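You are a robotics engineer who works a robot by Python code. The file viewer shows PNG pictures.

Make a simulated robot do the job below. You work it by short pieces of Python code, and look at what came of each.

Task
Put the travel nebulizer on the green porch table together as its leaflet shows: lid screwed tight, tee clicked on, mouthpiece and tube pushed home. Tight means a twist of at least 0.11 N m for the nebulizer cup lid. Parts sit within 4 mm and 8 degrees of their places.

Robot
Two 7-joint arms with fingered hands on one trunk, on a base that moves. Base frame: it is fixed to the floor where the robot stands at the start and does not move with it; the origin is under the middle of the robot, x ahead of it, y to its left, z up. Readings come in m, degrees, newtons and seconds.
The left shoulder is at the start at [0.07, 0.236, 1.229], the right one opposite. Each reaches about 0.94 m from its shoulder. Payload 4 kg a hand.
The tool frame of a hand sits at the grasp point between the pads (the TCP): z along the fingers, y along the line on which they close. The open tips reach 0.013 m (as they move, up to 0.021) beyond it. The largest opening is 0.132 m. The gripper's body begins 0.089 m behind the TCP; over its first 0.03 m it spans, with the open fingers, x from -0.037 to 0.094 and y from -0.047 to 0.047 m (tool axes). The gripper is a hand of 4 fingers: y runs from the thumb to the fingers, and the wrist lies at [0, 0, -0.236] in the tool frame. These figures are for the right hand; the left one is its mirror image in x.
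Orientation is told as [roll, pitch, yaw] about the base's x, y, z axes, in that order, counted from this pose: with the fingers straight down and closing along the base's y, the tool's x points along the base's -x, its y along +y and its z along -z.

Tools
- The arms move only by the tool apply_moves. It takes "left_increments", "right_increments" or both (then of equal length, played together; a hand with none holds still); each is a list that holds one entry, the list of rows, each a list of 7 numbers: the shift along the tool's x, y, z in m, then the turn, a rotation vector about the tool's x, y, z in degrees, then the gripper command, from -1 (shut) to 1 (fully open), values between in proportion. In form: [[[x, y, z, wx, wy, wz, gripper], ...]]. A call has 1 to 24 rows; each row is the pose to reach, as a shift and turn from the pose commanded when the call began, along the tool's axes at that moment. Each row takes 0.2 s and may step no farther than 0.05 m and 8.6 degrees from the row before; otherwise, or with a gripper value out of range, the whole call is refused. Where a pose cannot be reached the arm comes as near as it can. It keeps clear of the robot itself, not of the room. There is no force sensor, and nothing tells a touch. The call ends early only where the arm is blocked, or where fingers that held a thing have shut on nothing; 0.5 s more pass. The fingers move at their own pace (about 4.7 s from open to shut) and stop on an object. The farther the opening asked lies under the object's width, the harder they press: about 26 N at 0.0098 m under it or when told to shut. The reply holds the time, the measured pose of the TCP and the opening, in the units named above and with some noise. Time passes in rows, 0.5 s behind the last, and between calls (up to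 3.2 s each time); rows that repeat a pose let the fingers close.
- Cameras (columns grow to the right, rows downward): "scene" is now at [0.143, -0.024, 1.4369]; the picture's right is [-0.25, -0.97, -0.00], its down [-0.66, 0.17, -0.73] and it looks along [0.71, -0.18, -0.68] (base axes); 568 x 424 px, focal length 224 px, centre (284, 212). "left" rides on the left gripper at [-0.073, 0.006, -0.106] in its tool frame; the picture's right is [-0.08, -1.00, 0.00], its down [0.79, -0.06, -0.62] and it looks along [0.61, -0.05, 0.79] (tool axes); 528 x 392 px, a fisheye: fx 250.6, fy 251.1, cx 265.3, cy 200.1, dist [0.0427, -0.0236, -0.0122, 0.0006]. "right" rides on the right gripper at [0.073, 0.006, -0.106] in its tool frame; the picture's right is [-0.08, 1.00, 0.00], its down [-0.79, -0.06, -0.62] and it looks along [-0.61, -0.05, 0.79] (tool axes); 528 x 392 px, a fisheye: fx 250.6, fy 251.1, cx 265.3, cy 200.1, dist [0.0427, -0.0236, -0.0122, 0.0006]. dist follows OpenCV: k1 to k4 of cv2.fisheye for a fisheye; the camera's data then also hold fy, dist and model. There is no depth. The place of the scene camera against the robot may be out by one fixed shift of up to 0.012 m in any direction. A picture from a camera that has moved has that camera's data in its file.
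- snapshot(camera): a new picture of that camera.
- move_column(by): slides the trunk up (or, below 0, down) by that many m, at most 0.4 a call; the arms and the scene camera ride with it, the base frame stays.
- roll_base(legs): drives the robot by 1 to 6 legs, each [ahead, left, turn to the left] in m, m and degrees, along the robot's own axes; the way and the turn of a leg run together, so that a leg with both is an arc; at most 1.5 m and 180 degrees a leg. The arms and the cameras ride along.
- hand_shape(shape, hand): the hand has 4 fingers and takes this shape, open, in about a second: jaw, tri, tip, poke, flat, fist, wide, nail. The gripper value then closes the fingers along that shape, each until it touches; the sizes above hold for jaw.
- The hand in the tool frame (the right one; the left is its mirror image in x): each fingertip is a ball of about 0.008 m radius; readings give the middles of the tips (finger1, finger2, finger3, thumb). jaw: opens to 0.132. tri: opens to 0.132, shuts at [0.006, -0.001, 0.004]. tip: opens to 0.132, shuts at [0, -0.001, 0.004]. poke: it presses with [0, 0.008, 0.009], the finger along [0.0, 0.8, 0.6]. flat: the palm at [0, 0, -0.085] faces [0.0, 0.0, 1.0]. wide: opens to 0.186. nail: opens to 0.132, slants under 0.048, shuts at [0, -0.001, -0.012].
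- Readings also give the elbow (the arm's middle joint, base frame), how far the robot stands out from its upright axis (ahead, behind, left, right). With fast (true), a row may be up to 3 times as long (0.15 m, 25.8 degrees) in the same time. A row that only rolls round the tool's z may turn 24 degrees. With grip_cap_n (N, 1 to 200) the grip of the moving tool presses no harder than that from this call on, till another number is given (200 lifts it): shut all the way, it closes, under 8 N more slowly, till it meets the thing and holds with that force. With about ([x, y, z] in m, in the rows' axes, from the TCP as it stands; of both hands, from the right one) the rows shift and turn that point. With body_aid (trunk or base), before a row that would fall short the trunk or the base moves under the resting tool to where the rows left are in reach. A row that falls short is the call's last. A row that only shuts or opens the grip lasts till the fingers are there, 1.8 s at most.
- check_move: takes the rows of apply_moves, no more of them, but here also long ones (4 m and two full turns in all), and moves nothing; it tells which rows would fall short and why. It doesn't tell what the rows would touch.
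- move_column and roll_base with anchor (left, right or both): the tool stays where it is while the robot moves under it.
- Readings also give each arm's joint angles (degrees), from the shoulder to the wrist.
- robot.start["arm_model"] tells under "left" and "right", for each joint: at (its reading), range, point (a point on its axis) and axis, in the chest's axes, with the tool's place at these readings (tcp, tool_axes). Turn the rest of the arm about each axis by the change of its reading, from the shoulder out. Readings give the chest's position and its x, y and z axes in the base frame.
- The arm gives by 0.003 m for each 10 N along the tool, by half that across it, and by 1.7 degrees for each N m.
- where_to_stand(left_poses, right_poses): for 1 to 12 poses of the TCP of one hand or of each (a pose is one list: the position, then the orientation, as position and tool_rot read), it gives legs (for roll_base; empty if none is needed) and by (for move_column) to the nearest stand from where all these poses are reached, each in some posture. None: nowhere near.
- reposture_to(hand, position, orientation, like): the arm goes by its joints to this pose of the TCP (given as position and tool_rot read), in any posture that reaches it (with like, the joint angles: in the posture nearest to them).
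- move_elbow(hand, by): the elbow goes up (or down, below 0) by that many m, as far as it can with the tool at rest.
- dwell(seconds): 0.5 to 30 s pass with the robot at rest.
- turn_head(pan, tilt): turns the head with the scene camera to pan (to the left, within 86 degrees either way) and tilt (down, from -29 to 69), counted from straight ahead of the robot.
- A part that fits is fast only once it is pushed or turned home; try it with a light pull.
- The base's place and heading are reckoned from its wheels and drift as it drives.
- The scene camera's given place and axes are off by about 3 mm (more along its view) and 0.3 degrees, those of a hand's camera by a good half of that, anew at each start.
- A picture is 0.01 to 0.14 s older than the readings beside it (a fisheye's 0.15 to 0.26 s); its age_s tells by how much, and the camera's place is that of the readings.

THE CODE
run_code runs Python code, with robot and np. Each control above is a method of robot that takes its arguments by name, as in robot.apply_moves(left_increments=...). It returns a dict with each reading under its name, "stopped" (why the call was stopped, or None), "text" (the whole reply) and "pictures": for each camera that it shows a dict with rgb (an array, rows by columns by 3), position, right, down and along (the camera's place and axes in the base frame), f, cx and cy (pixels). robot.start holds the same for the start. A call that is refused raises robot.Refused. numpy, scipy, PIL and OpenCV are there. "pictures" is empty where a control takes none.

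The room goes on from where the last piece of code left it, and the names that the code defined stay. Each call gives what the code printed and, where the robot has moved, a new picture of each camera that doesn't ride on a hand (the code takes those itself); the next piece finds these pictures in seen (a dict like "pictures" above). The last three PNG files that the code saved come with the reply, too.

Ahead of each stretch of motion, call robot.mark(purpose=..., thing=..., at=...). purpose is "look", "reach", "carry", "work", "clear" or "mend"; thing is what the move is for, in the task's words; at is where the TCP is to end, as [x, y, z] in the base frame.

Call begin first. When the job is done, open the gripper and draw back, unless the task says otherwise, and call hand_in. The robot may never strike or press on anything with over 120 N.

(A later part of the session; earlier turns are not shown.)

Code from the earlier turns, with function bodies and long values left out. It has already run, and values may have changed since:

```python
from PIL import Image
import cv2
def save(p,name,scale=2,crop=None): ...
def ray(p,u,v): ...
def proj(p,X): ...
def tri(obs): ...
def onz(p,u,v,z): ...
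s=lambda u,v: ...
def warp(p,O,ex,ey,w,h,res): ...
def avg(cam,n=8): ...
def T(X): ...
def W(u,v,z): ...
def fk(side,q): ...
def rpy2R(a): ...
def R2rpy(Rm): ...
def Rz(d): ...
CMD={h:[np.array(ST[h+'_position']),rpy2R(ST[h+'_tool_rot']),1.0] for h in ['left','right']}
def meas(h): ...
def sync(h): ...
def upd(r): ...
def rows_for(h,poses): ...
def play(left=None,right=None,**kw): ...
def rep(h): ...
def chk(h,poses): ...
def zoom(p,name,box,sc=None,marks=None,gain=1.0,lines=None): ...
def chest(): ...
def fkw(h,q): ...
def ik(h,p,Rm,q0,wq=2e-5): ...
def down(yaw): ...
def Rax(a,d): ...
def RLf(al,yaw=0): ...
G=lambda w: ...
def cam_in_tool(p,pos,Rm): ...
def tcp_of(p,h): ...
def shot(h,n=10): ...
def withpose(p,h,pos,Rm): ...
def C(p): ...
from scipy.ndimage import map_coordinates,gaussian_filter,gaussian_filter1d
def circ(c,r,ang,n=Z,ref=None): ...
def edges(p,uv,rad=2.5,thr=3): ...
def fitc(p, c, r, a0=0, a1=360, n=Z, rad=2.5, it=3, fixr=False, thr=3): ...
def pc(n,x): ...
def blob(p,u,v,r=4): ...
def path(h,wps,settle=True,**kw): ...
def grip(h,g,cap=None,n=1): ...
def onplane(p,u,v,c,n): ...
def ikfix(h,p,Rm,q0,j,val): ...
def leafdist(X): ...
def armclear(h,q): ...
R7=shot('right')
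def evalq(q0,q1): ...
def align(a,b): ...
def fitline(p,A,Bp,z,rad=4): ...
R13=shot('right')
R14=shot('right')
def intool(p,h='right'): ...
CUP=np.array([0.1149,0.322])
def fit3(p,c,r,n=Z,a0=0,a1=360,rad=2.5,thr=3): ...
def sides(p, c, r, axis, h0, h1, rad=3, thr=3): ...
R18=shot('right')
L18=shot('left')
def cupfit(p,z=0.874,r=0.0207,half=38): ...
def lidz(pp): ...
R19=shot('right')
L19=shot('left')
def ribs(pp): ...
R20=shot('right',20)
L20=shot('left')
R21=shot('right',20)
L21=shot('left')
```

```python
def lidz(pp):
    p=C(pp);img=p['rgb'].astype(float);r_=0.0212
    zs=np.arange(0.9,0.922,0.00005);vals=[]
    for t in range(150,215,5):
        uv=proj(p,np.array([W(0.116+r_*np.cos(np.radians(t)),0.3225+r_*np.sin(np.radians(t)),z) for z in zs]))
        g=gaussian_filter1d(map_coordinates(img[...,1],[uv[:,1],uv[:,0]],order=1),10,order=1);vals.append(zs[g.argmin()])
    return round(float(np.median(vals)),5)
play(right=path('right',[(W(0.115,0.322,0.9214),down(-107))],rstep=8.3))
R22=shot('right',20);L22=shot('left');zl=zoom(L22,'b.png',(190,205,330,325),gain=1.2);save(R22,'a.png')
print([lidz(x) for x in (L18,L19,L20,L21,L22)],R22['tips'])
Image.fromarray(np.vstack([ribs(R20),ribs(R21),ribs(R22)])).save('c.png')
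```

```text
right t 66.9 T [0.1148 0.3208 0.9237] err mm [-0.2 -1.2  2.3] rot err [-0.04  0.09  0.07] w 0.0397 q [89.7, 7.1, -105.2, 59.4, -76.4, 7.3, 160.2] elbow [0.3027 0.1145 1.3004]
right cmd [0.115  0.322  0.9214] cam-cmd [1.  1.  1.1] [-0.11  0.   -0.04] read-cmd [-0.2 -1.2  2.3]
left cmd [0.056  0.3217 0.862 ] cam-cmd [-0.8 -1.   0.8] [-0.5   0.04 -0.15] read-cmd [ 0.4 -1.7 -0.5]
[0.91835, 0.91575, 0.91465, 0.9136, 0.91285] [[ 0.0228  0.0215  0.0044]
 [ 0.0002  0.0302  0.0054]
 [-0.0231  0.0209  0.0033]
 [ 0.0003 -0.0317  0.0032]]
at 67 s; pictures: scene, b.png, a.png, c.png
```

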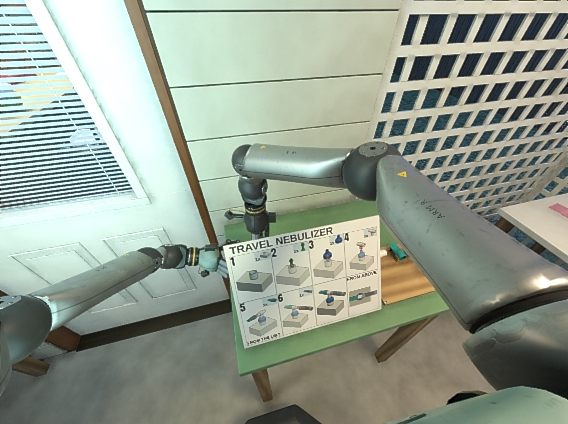

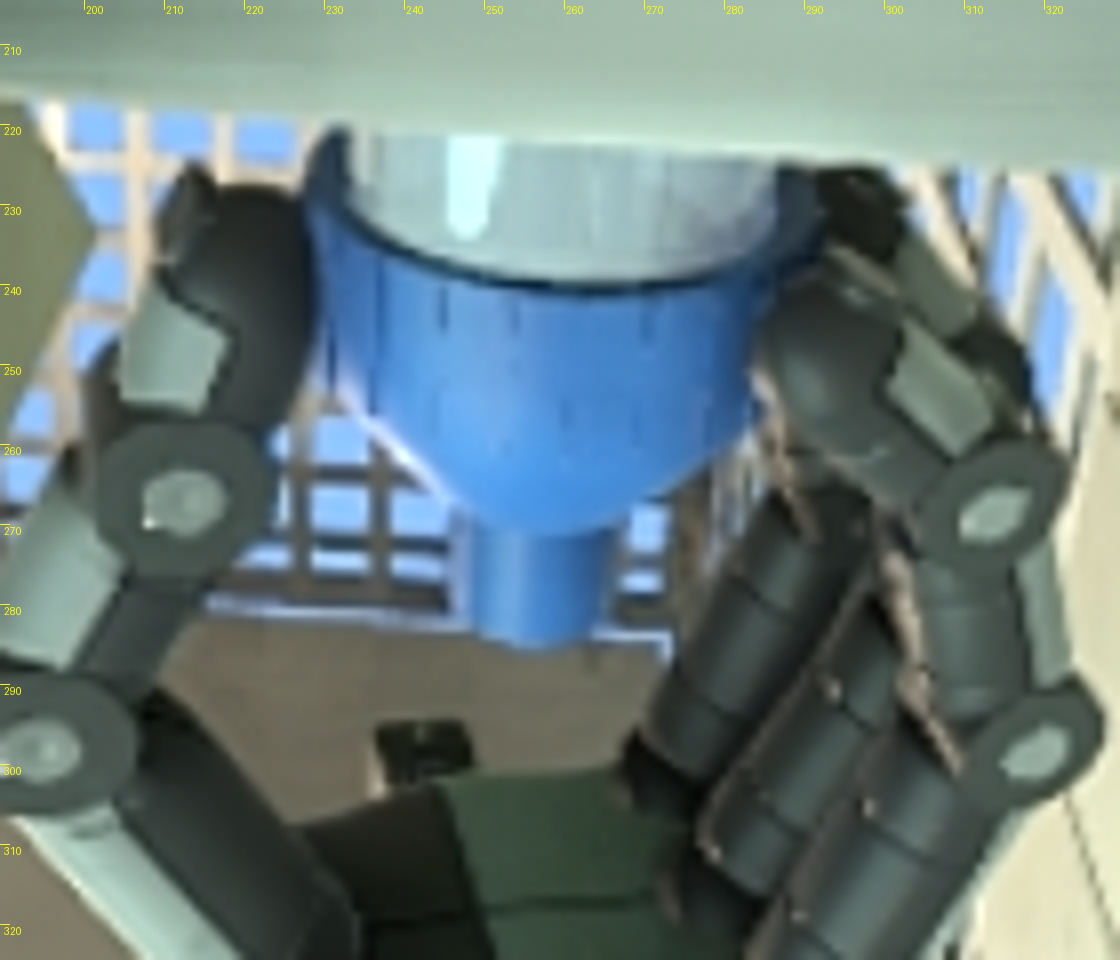

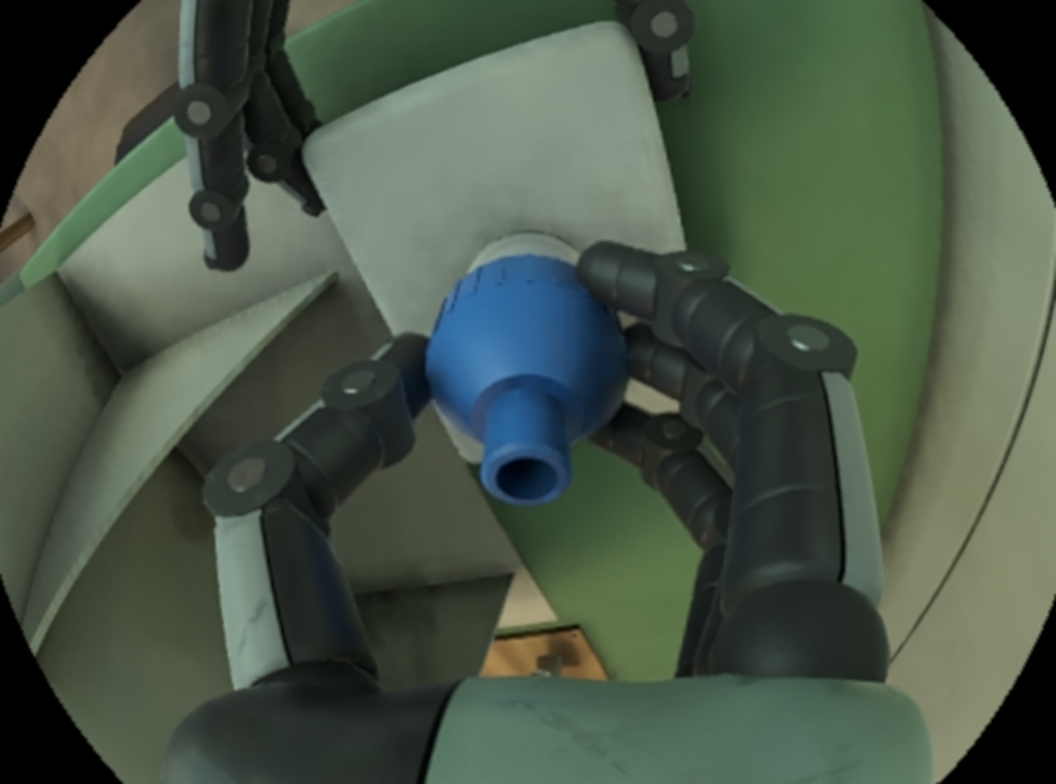

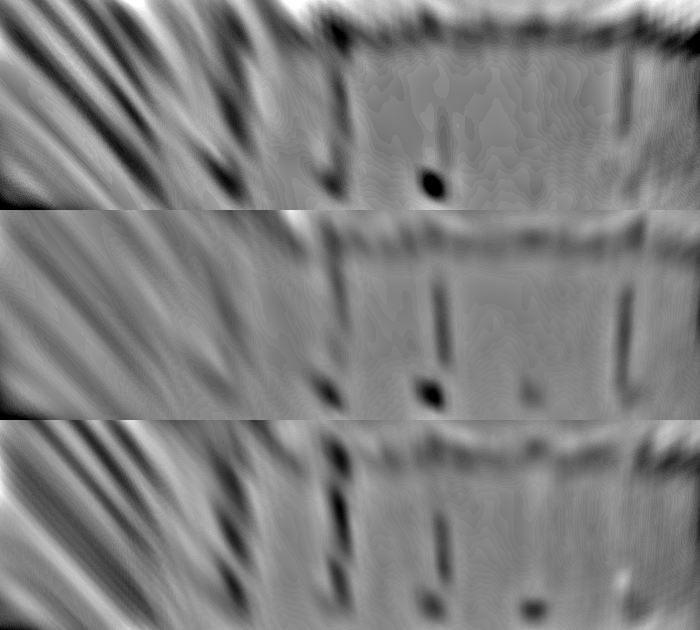

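```python
def roll_to(y0,y1,per=22):
    n=int(np.ceil(abs(y1-y0)/per));ys=list(np.linspace(y0,y1,n+1)[1:]);ys=ys[:-1]+[y1+0.25*((y0-y1)/n),y1]
    return [(CMD['right'][0].copy(),down(y),CMD['right'][2]) for y in ys]
grip('right',G(0.064))
play(right=roll_to(-107,222))
grip('right',-1,12)
R23=shot('right',20);L23=shot('left')
play(right=path('right',[(W(0.115,0.322,0.9202),down(124))],rstep=8.3))
R24=shot('right',20);L24=shot('left');zl=zoom(L24,'b.png',(190,205,330,325),gain=1.2);save(R24,'a.png')
print([lidz(x) for x in (L22,L23,L24)],R24['tips'])
Image.fromarray(np.vstack([ribs(R22),ribs(R23),ribs(R24)])).save('c.png')
```

```text
right t 68.4 T [0.1151 0.3207 0.9211] err mm [ 0.1 -1.3 -0.3] rot err [-0.04  0.09  0.07] w 0.0651 q [89.5, 7.2, -105.2, 59.6, -76.4, 7.1, 160.3] elbow [0.3054 0.1136 1.3005]
[[0.0228, 0.0396, 0.0044], [-0.0005, 0.0412, 0.0047], [-0.0237, 0.0401, 0.0048], [0.0006, -0.0418, 0.0044]]
right t 72.0 T [0.1147 0.3209 0.9207] err mm [-0.3 -1.1 -0.7] rot err [-0.48  0.18  0.27] w 0.0647 q [103.1, 1.7, -133.5, 68.1, -53.2, 27.3, -151.8] elbow [0.2775 0.1127 1.3702]
right t 74.4 T [0.115  0.3209 0.9204] err mm [ 0.  -1.1 -1. ] rot err [-0.28  0.15 -0.13] w 0.0389 q [103.0, 1.7, -133.5, 68.0, -53.2, 27.2, -151.6] elbow [0.2775 0.1127 1.3702]
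[[0.0224, 0.0211, 0.0052], [0.0, 0.0306, 0.0055], [-0.0232, 0.0195, 0.0055], [0.0002, -0.0316, 0.0027]]
right cmd [0.115  0.322  0.9214] cam-cmd [0.8 2.3 0.4] [-0.24 -0.11 -0.11] read-cmd [ 0.  -1.1 -1. ]
left cmd [0.056  0.3217 0.862 ] cam-cmd [-0.8 -0.9  0.8] [-0.52  0.03 -0.16] read-cmd [ 0.4 -1.5 -0.6]
right t 77.4 T [0.1158 0.3215 0.9211] err mm [ 0.8 -0.5  0.9] rot err [-0.26  0.18 -0.23] w 0.0389 q [92.8, 6.4, -112.0, 61.6, -72.0, 12.5, -67.2] elbow [0.2994 0.1136 1.3123]
right cmd [0.115  0.322  0.9202] cam-cmd [ 2.  -0.6  0.1] [-0.12 -0.11 -0.19] read-cmd [ 0.8 -0.5  0.9]
left cmd [0.056  0.3217 0.862 ] cam-cmd [-0.9 -0.8  0.8] [-0.52  0.03 -0.16] read-cmd [ 0.4 -1.5 -0.6]
[0.91285, 0.91295, 0.9121] [[ 0.0224  0.0211  0.0052]
 [ 0.      0.0306  0.0055]
 [-0.0227  0.02    0.0045]
 [ 0.0002 -0.0316  0.0027]]
at 77 s; pictures: scene, b.png, a.png, c.png
```

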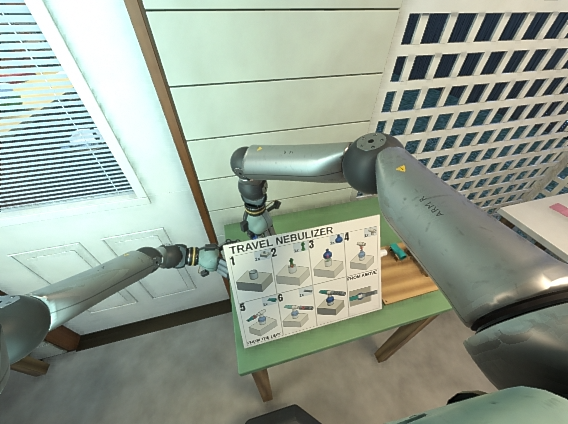

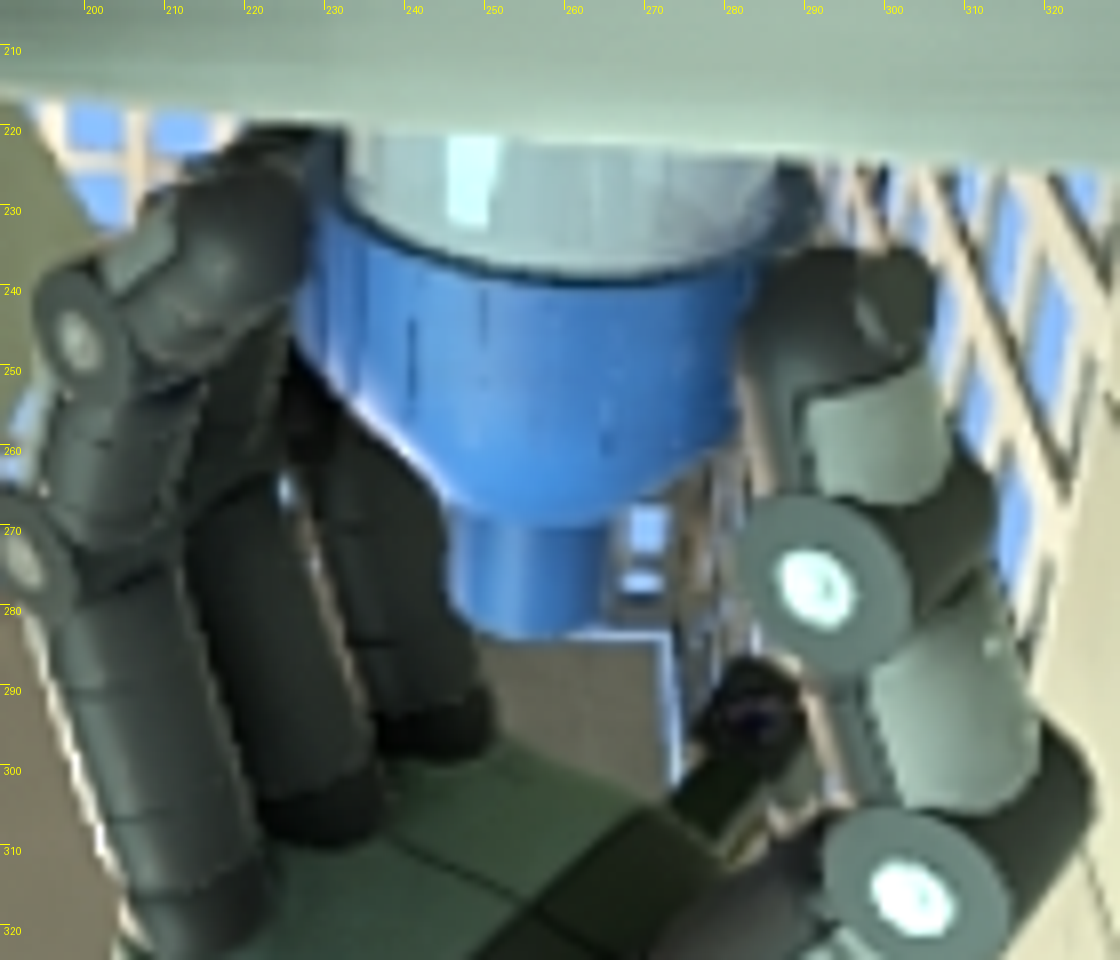

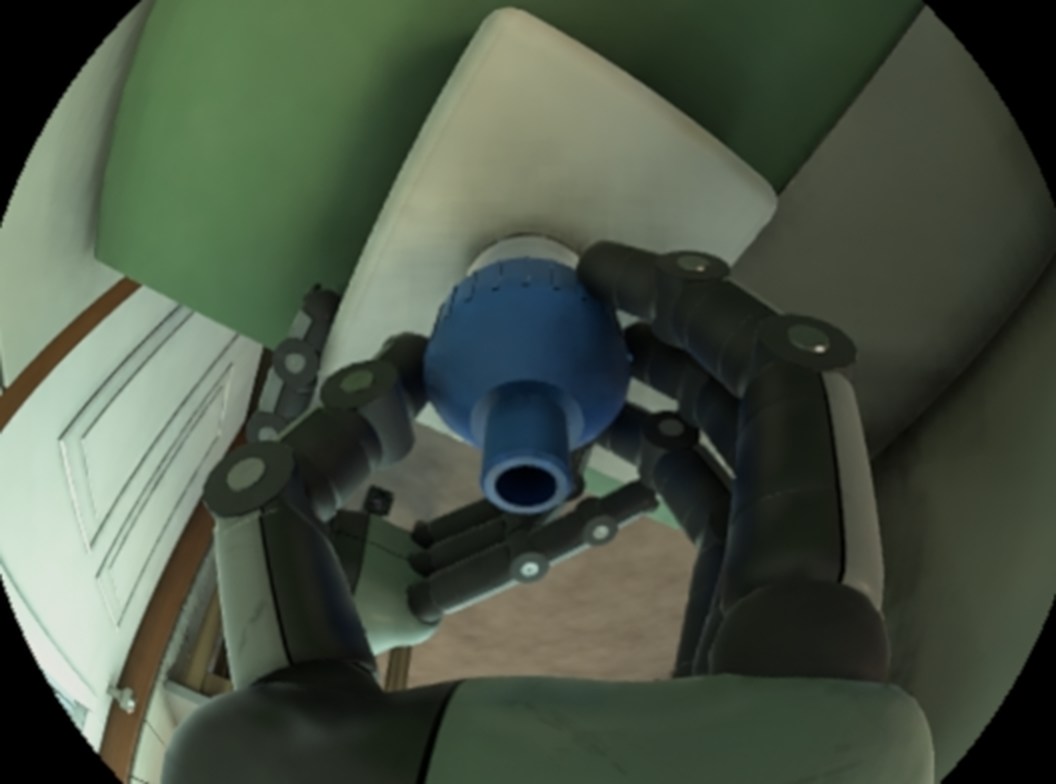

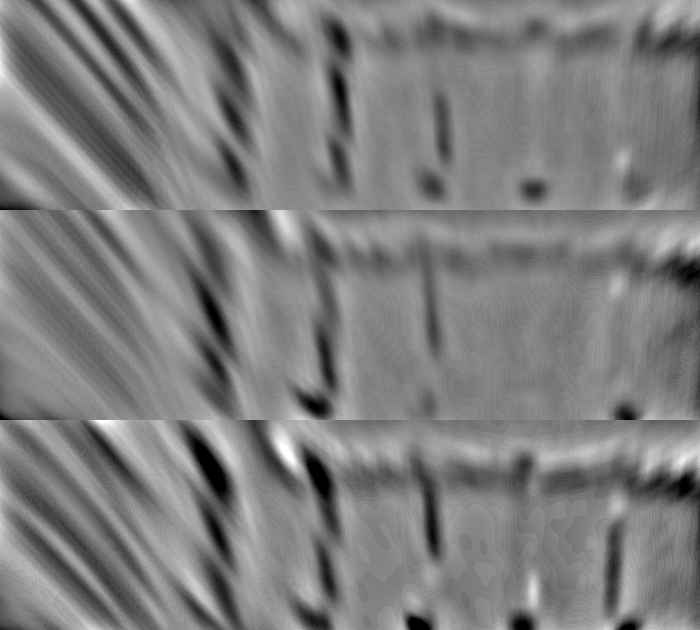

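```python
play(right=path('right',[(W(0.115,0.322,0.9196),down(25))],rstep=8.3))
R25=shot('right',20);L25=shot('left');zl=zoom(L25,'b.png',(190,205,330,325),gain=1.2);save(R25,'a.png')
print([lidz(x) for x in (L23,L24,L25)],R25['tips'])
Image.fromarray(np.vstack([ribs(R23),ribs(R24),ribs(R25)])).save('c.png')
```

```text
right t 80.5 T [0.1142 0.3224 0.9191] err mm [-0.8  0.4 -0.5] rot err [ 0.13  0.27 -0.23] w 0.0388 q [93.0, 6.6, -112.4, 61.9, -71.4, 12.9, 32.1] elbow [0.3026 0.1132 1.3141]
right cmd [0.115  0.322  0.9196] cam-cmd [-0.9  0.8 -0. ] [ 0.04  0.25 -0.18] read-cmd [-0.8  0.4 -0.5]
left cmd [0.056  0.3217 0.862 ] cam-cmd [ 0.2 -1.4 -0.1] [-0.47  0.03 -0.29] read-cmd [ 0.2 -1.3 -0.6]
[0.91295, 0.9121, 0.91155] [[ 0.0224  0.0211  0.0052]
 [ 0.0003  0.0308  0.0056]
 [-0.0233  0.0203  0.0052]
 [ 0.0002 -0.0316  0.0027]]
at 81 s; pictures: scene, b.png, a.png, c.png
```

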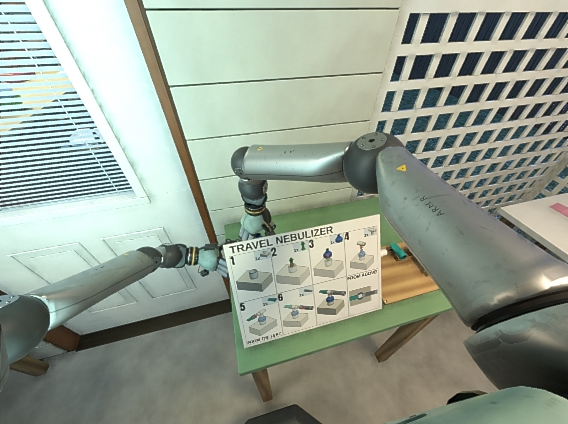

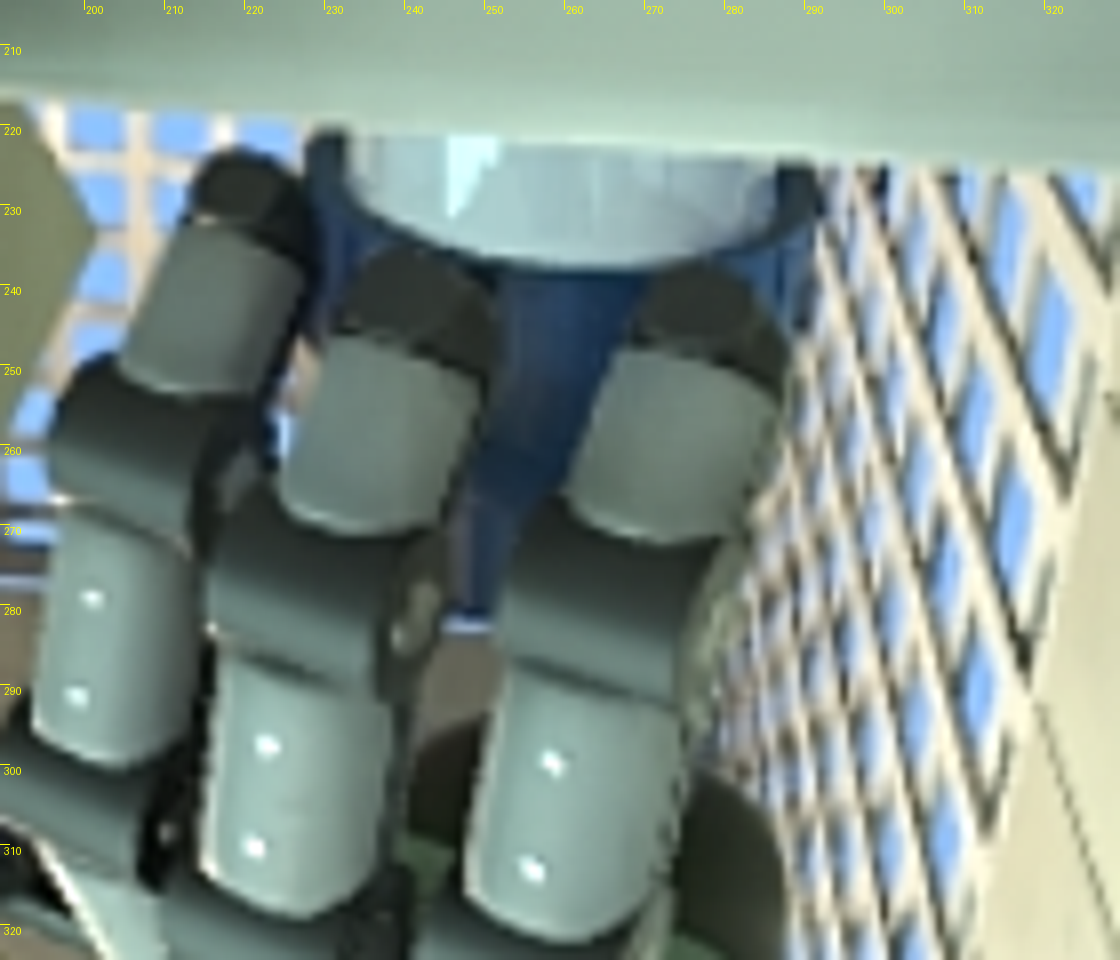

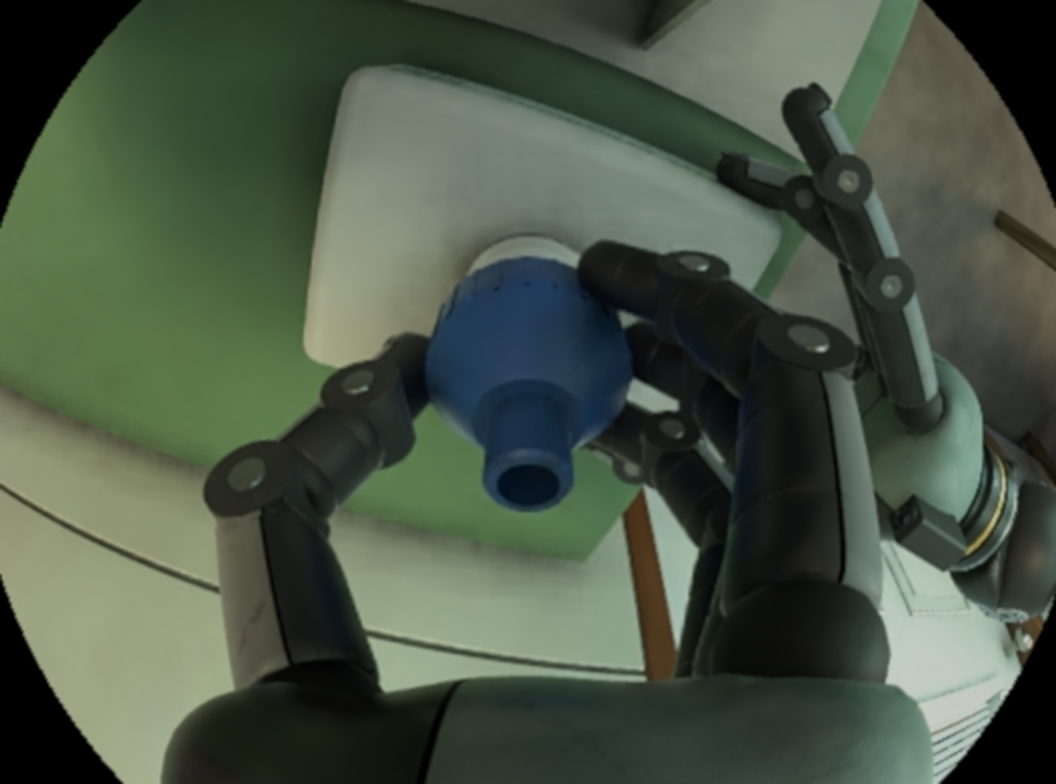

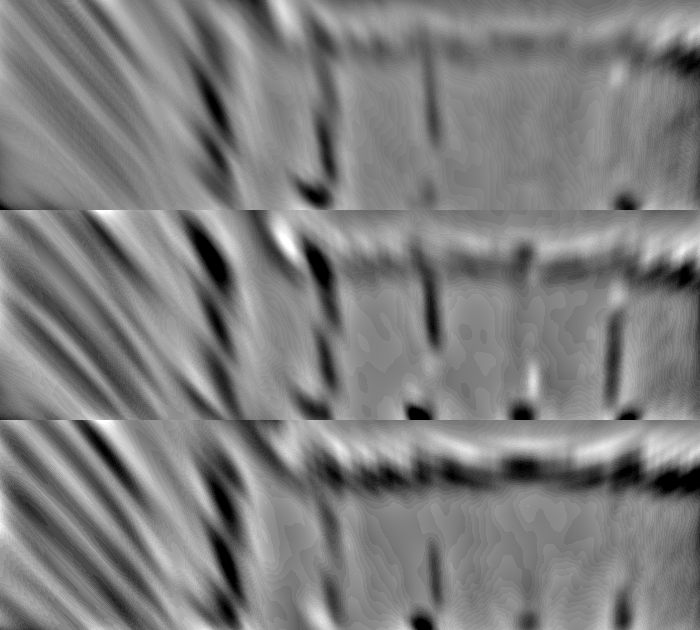

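```python
play(right=path('right',[(W(0.115,0.322,0.9189),down(-42))],rstep=8.3))
R26=shot('right',20);L26=shot('left');zl=zoom(L26,'b.png',(190,205,330,325),gain=1.2);save(R26,'a.png')
print([lidz(x) for x in (L24,L25,L26)],R26['tips'])
Image.fromarray(np.vstack([ribs(R24),ribs(R25),ribs(R26)])).save('c.png')
```

```text
right t 82.9 T [0.1145 0.3225 0.9186] err mm [-0.5  0.5 -0.3] rot err [ 0.2  -0.01  0.07] w 0.0387 q [91.9, 6.9, -109.6, 61.3, -73.5, 10.6, 97.6] elbow [0.304  0.1164 1.307 ]
right cmd [0.115  0.322  0.9189] cam-cmd [-0.1  0.7 -0.9] [0.08 0.09 0.05] read-cmd [-0.5  0.5 -0.3]
left cmd [0.056  0.3217 0.862 ] cam-cmd [ 0.2 -1.3 -0.1] [-0.44  0.02 -0.26] read-cmd [ 0.1 -1.3 -0.6]
[0.9121, 0.91155, 0.91075] [[ 0.0224  0.0211  0.0052]
 [ 0.0003  0.0308  0.0056]
 [-0.0233  0.0209  0.0059]
 [ 0.0002 -0.0316  0.0027]]
at 83 s; pictures: scene, b.png, a.png, c.png
```

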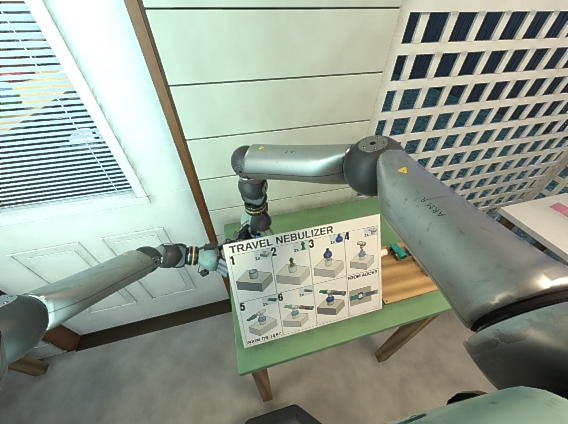

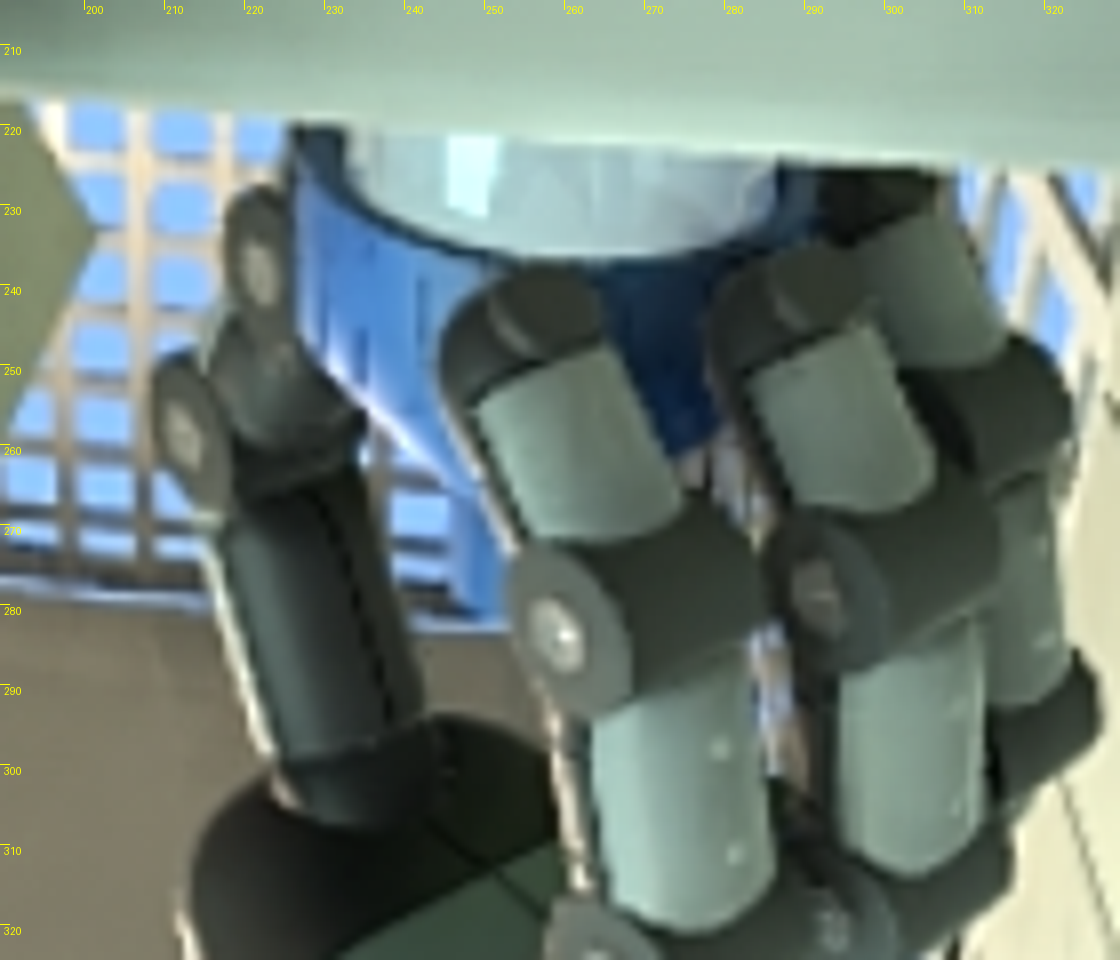

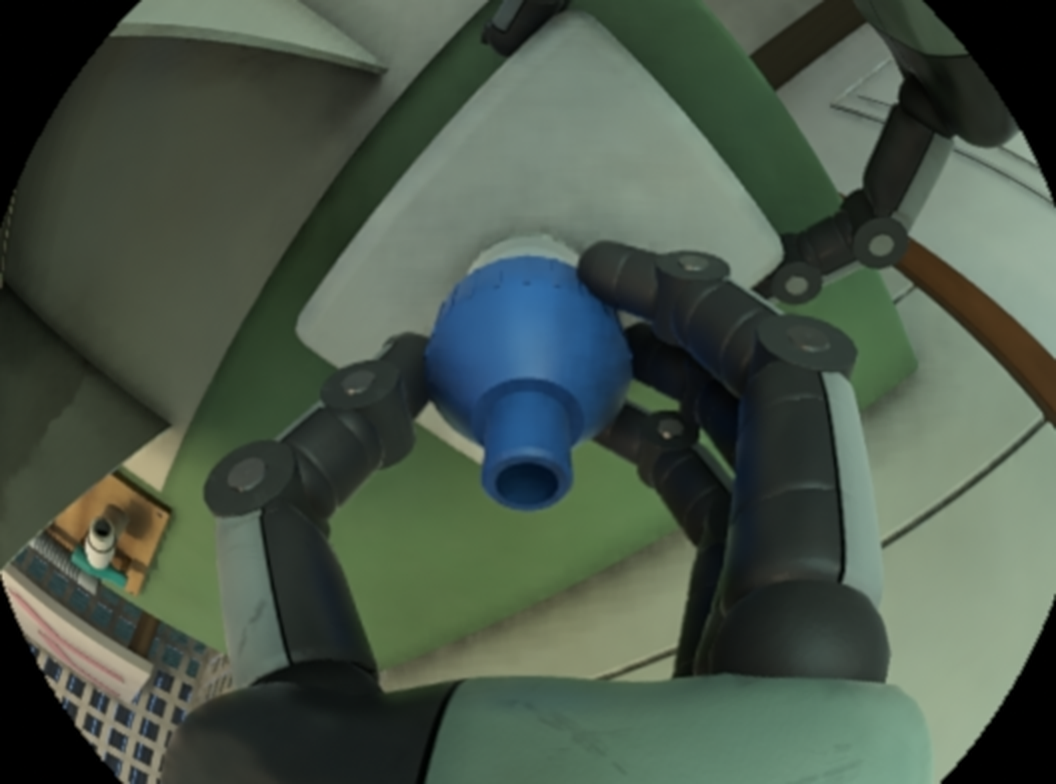

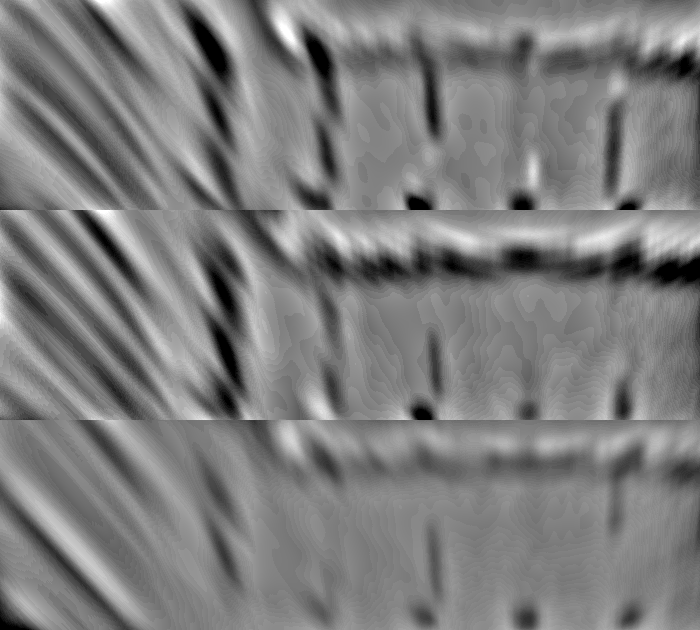

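```python
play(right=path('right',[(W(0.115,0.322,0.9183),down(-109))],rstep=8.3))
R27=shot('right',20);L27=shot('left');zl=zoom(L27,'b.png',(190,205,330,325),gain=1.2);save(R27,'a.png')
print([lidz(x) for x in (L25,L26,L27)],R27['tips'])
Image.fromarray(np.vstack([ribs(R25),ribs(R26),ribs(R27)])).save('c.png')
```

```text
right t 85.3 T [0.1149 0.3209 0.9185] err mm [-0.1 -1.1  0.2] rot err [-0.16  0.15 -0.13] w 0.0388 q [89.9, 7.0, -106.2, 59.6, -75.7, 8.0, 162.7] elbow [0.3013 0.1133 1.3004]
right cmd [0.115  0.322  0.9183] cam-cmd [0.3 0.2 0.3] [-0.3  -0.01 -0.03] read-cmd [-0.1 -1.1  0.2]
left cmd [0.056  0.3217 0.862 ] cam-cmd [ 0.2 -1.3 -0.1] [-0.44  0.03 -0.25] read-cmd [ 0.1 -1.3 -0.6]
[0.91155, 0.91075, 0.91025] [[ 0.0224  0.0211  0.0052]
 [-0.0004  0.0303  0.0035]
 [-0.023   0.0197  0.0058]
 [ 0.0002 -0.0316  0.0027]]
at 85 s; pictures: scene, b.png, a.png, c.png
```

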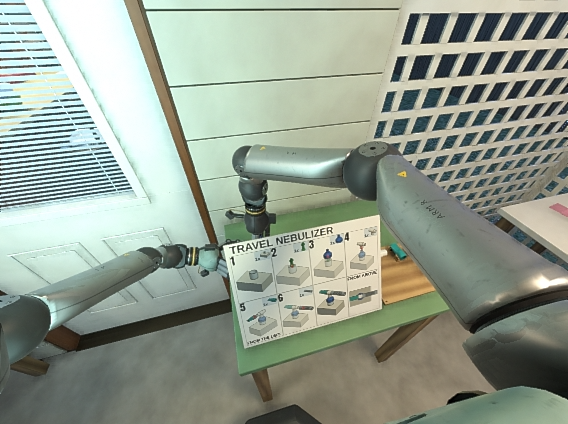

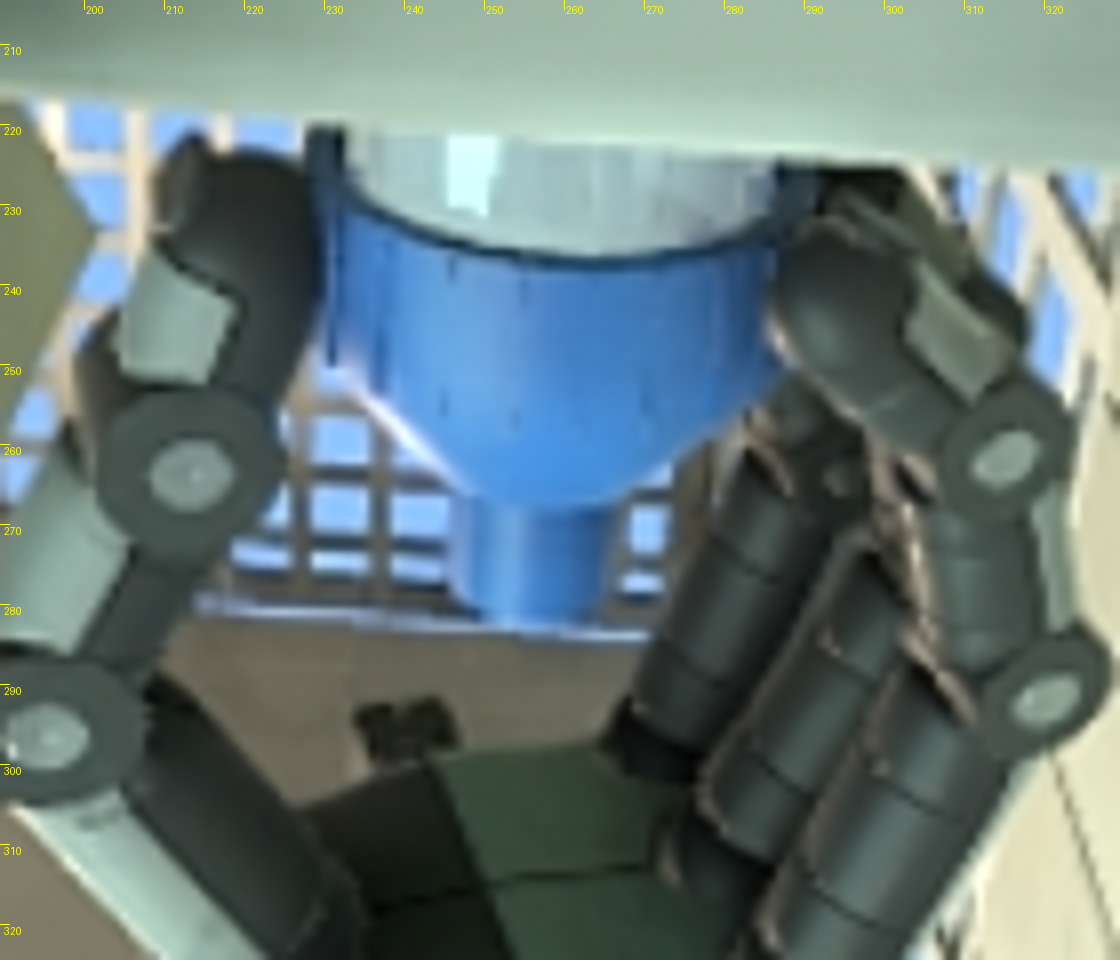

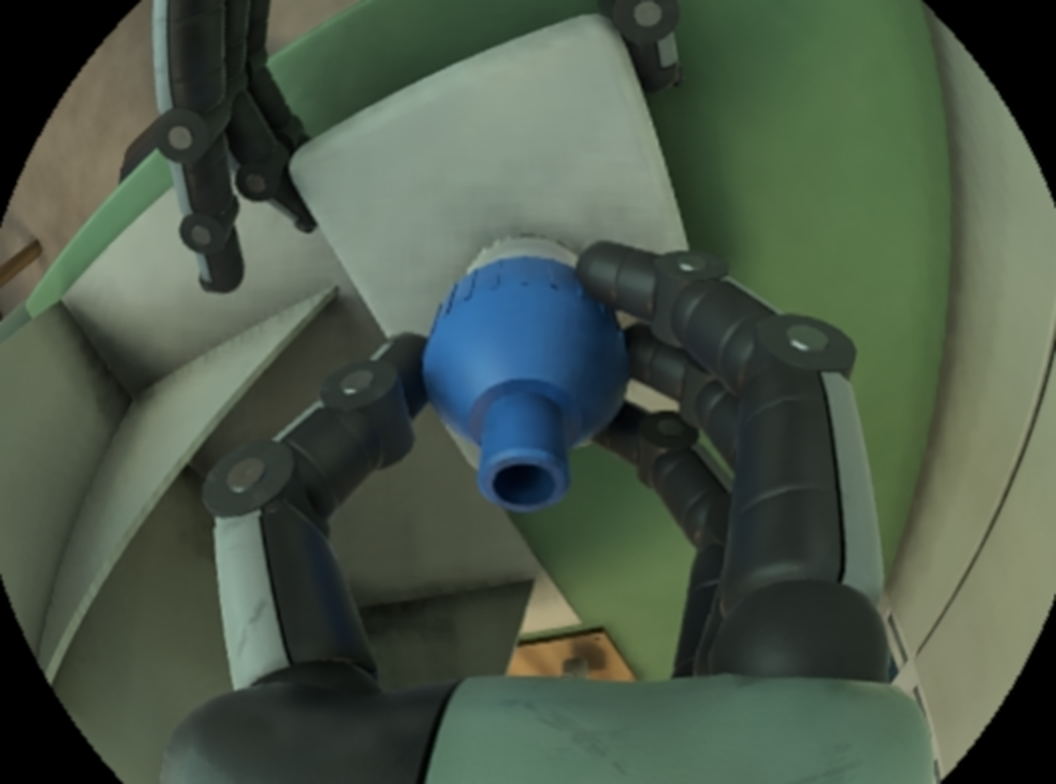

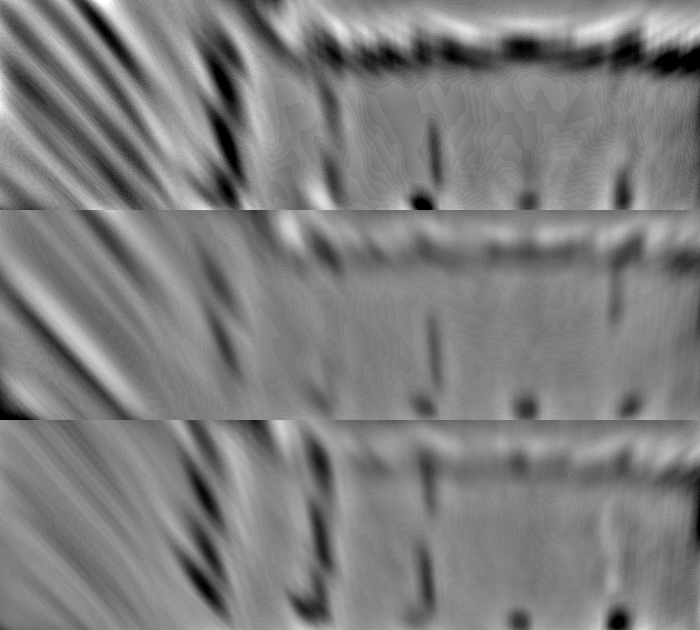

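```python
grip('right',G(0.064))
play(right=roll_to(-109,200))
grip('right',-1,12)
R28=shot('right',20);L28=shot('left')
play(right=path('right',[(W(0.115,0.322,0.9176),down(118))],rstep=8.3))
R29=shot('right',20);L29=shot('left');zl=zoom(L29,'b.png',(190,205,330,325),gain=1.2);save(R29,'a.png')
print([lidz(x) for x in (L27,L28,L29)],R29['tips'])
Image.fromarray(np.vstack([ribs(R28),ribs(R29)])).save('c.png')
```

```text
right t 86.8 T [0.1149 0.3225 0.9184] err mm [-0.1  0.5  0.1] rot err [0.03 0.22 0.07] w 0.0655 q [89.8, 7.0, -106.3, 59.4, -75.6, 8.0, 162.4] elbow [0.3052 0.1166 1.3007]
[[0.0236, 0.0394, 0.0057], [0.0009, 0.0414, 0.0052], [-0.0237, 0.0399, 0.005], [0.0001, -0.0435, 0.0034]]
right t 90.5 T [0.1143 0.3216 0.9187] err mm [-0.7 -0.4  0.4] rot err [-0.07  0.27  0.17] w 0.0649 q [100.5, 3.0, -129.0, 66.4, -57.5, 24.3, -133.3] elbow [0.2863 0.1145 1.3535]
right t 92.9 T [0.1144 0.3217 0.9183] err mm [-0.6 -0.3  0. ] rot err [-0.12  0.19  0.07] w 0.0401 q [100.5, 3.0, -129.0, 66.4, -57.5, 24.3, -133.1] elbow [0.2815 0.1141 1.356 ]
[[0.0231, 0.02, 0.0046], [0.0003, 0.0311, 0.0047], [-0.0229, 0.0204, 0.0052], [0.0003, -0.0332, 0.003]]
right cmd [0.115  0.322  0.9183] cam-cmd [ 1.4  1.5 -0.2] [-0.27  0.12 -0.03] read-cmd [-0.6 -0.3  0. ]
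left cmd [0.056  0.3217 0.862 ] cam-cmd [ 0.1 -1.4 -0.1] [-0.44  0.03 -0.26] read-cmd [ 0.1 -1.3 -0.6]
right t 95.6 T [0.1164 0.3231 0.9182] err mm [1.4 1.1 0.6] rot err [-0.18  0.08  0.67] w 0.0388 q [92.1, 6.6, -111.3, 61.0, -72.3, 11.7, -62.9] elbow [0.3029 0.1143 1.3123]
right cmd [0.115  0.322  0.9176] cam-cmd [ 3.5  1.5 -2.3] [-0.03 -0.06  0.76] read-cmd [1.4 1.1 0.6]
left cmd [0.056  0.3217 0.862 ] cam-cmd [ 0.2 -1.3 -0.1] [-0.44  0.07 -0.32] read-cmd [ 0.2 -1.2 -0.6]
[0.91025, 0.9103, 0.9097] [[ 0.0229  0.0146  0.003 ]
 [ 0.0006  0.0316  0.0047]
 [-0.0234  0.023   0.0059]
 [-0.0002 -0.0322  0.0033]]
at 96 s; pictures: scene, b.png, a.png, c.png
```

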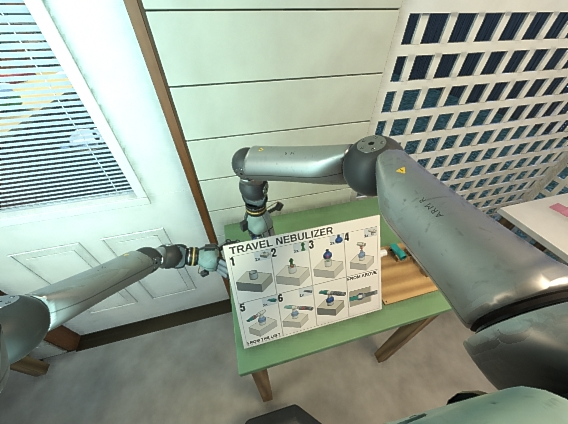

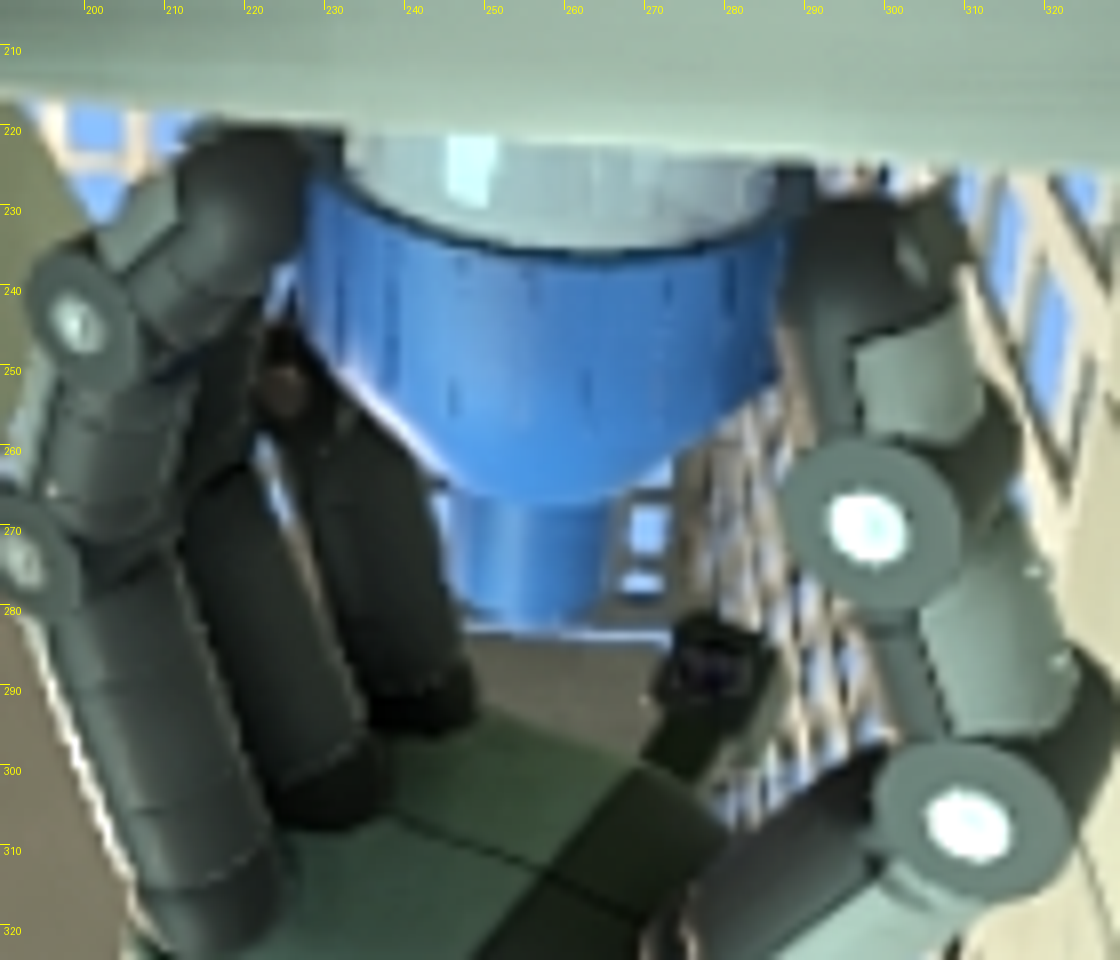

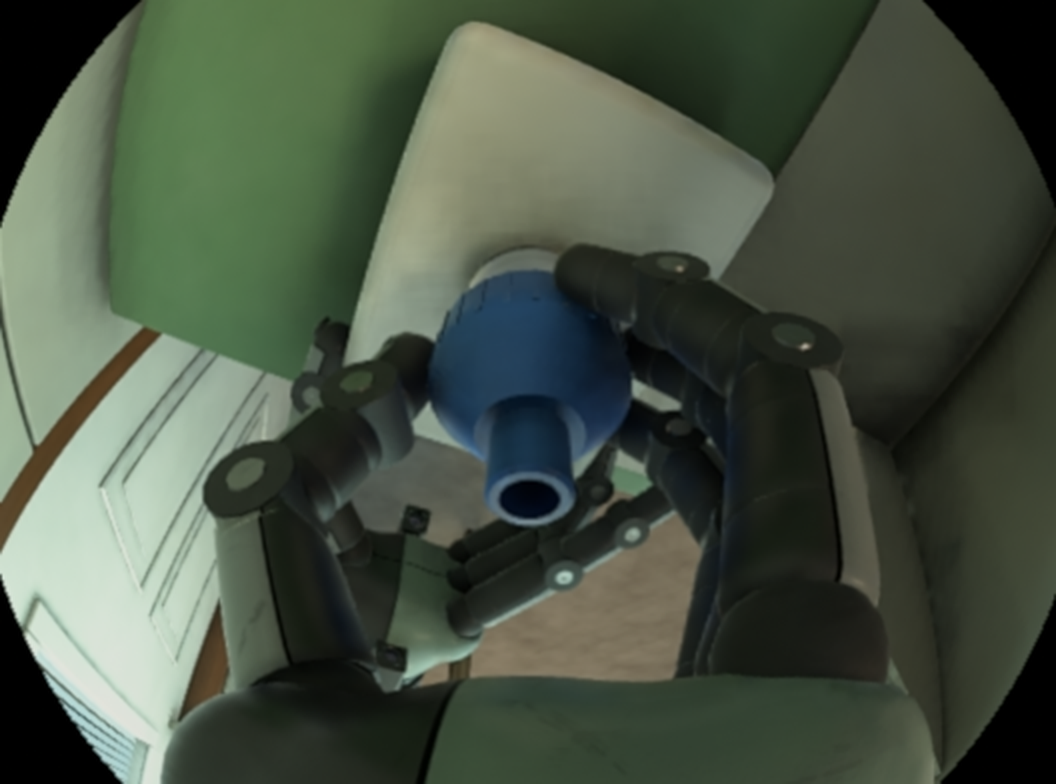

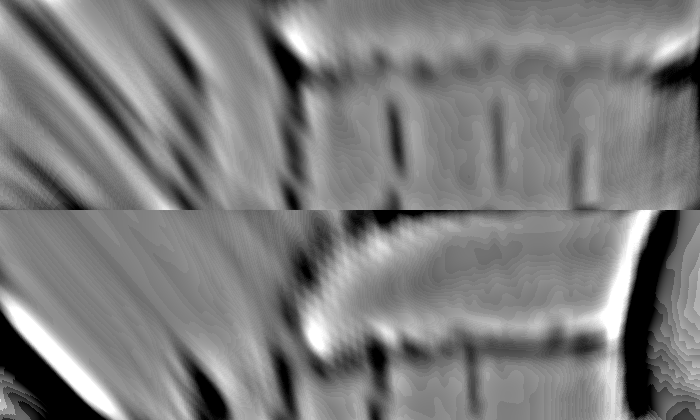

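```python
robot.mark(purpose='clear',thing='nebulizer cup lid',at=W(0.12,0.322,1.0).tolist())
grip('right',G(0.064))
play(right=path('right',[(W(0.115,0.322,0.96),down(112)),(W(0.118,0.322,1.0),down(90),G(0.05))],step=0.03))
R30=shot('right');L30=shot('left');print(lidz(L30))
for z in [0.954,0.956]: pc('neck',fitc(C(R30),W(*CUP,z),0.006))
pc('lid base',fitc(C(R30),W(*CUP,0.9045),0.0256,-60,60))
print(cupfit(C(R30)))
z14=zoom(C(R14),'a.png',(30,55,135,215),gain=1.8)
z13=zoom(C(R13),'b.png',(85,35,185,160),gain=1.6)
X,e=tri([z13(555,160),(C(R14),92,80)]);print(T(X),e)
z7=zoom(C(R7),'c.png',(215,45,345,135),gain=1.3)
```

```text
right t 97.3 T [0.1147 0.3231 0.9181] err mm [-0.3  1.1  0.5] rot err [-0.05  0.13  0.07] w 0.0651 q [92.0, 6.4, -111.1, 60.9, -72.3, 11.6, -62.1] elbow [0.299  0.1148 1.3097]
[[0.0229, 0.0419, 0.005], [0.0002, 0.0416, 0.0055], [-0.0224, 0.0399, 0.005], [-0.0003, -0.0419, 0.0043]]
right t 99.1 T [0.1184 0.3216 0.9998] err mm [ 0.4 -0.4 -0.2] rot err [ 0.08  0.06 -0.23] w 0.0493 q [105.0, 6.9, -118.3, 68.4, -70.4, 23.2, -28.1] elbow [0.3068 0.1051 1.3859]
right cmd [0.118 0.322 1.   ] cam-cmd [ 1.9 -0.9 -0.7] [-0.05 -0.03 -0.06] read-cmd [ 0.4 -0.4 -0.2]
left cmd [0.056  0.3217 0.862 ] cam-cmd [ 0.2 -1.3 -0.1] [-0.43  0.02 -0.33] read-cmd [ 0.1 -1.3 -0.6]
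0.90965
neck [0.1122 0.323  0.954 ] r 0.0062 sd 0.0002 n 46
neck [0.1132 0.3229 0.956 ] r 0.0061 sd 0.0002 n 46
lid base [0.1132 0.3228 0.9045] r 0.0261 sd 0.0002 n 48
(array([0.1144, 0.322 ]), np.float64(0.00079))
[0.5425 0.2205 0.8591] [0.0003, 0.0003]
at 99 s; pictures: scene, a.png, b.png, c.png
```

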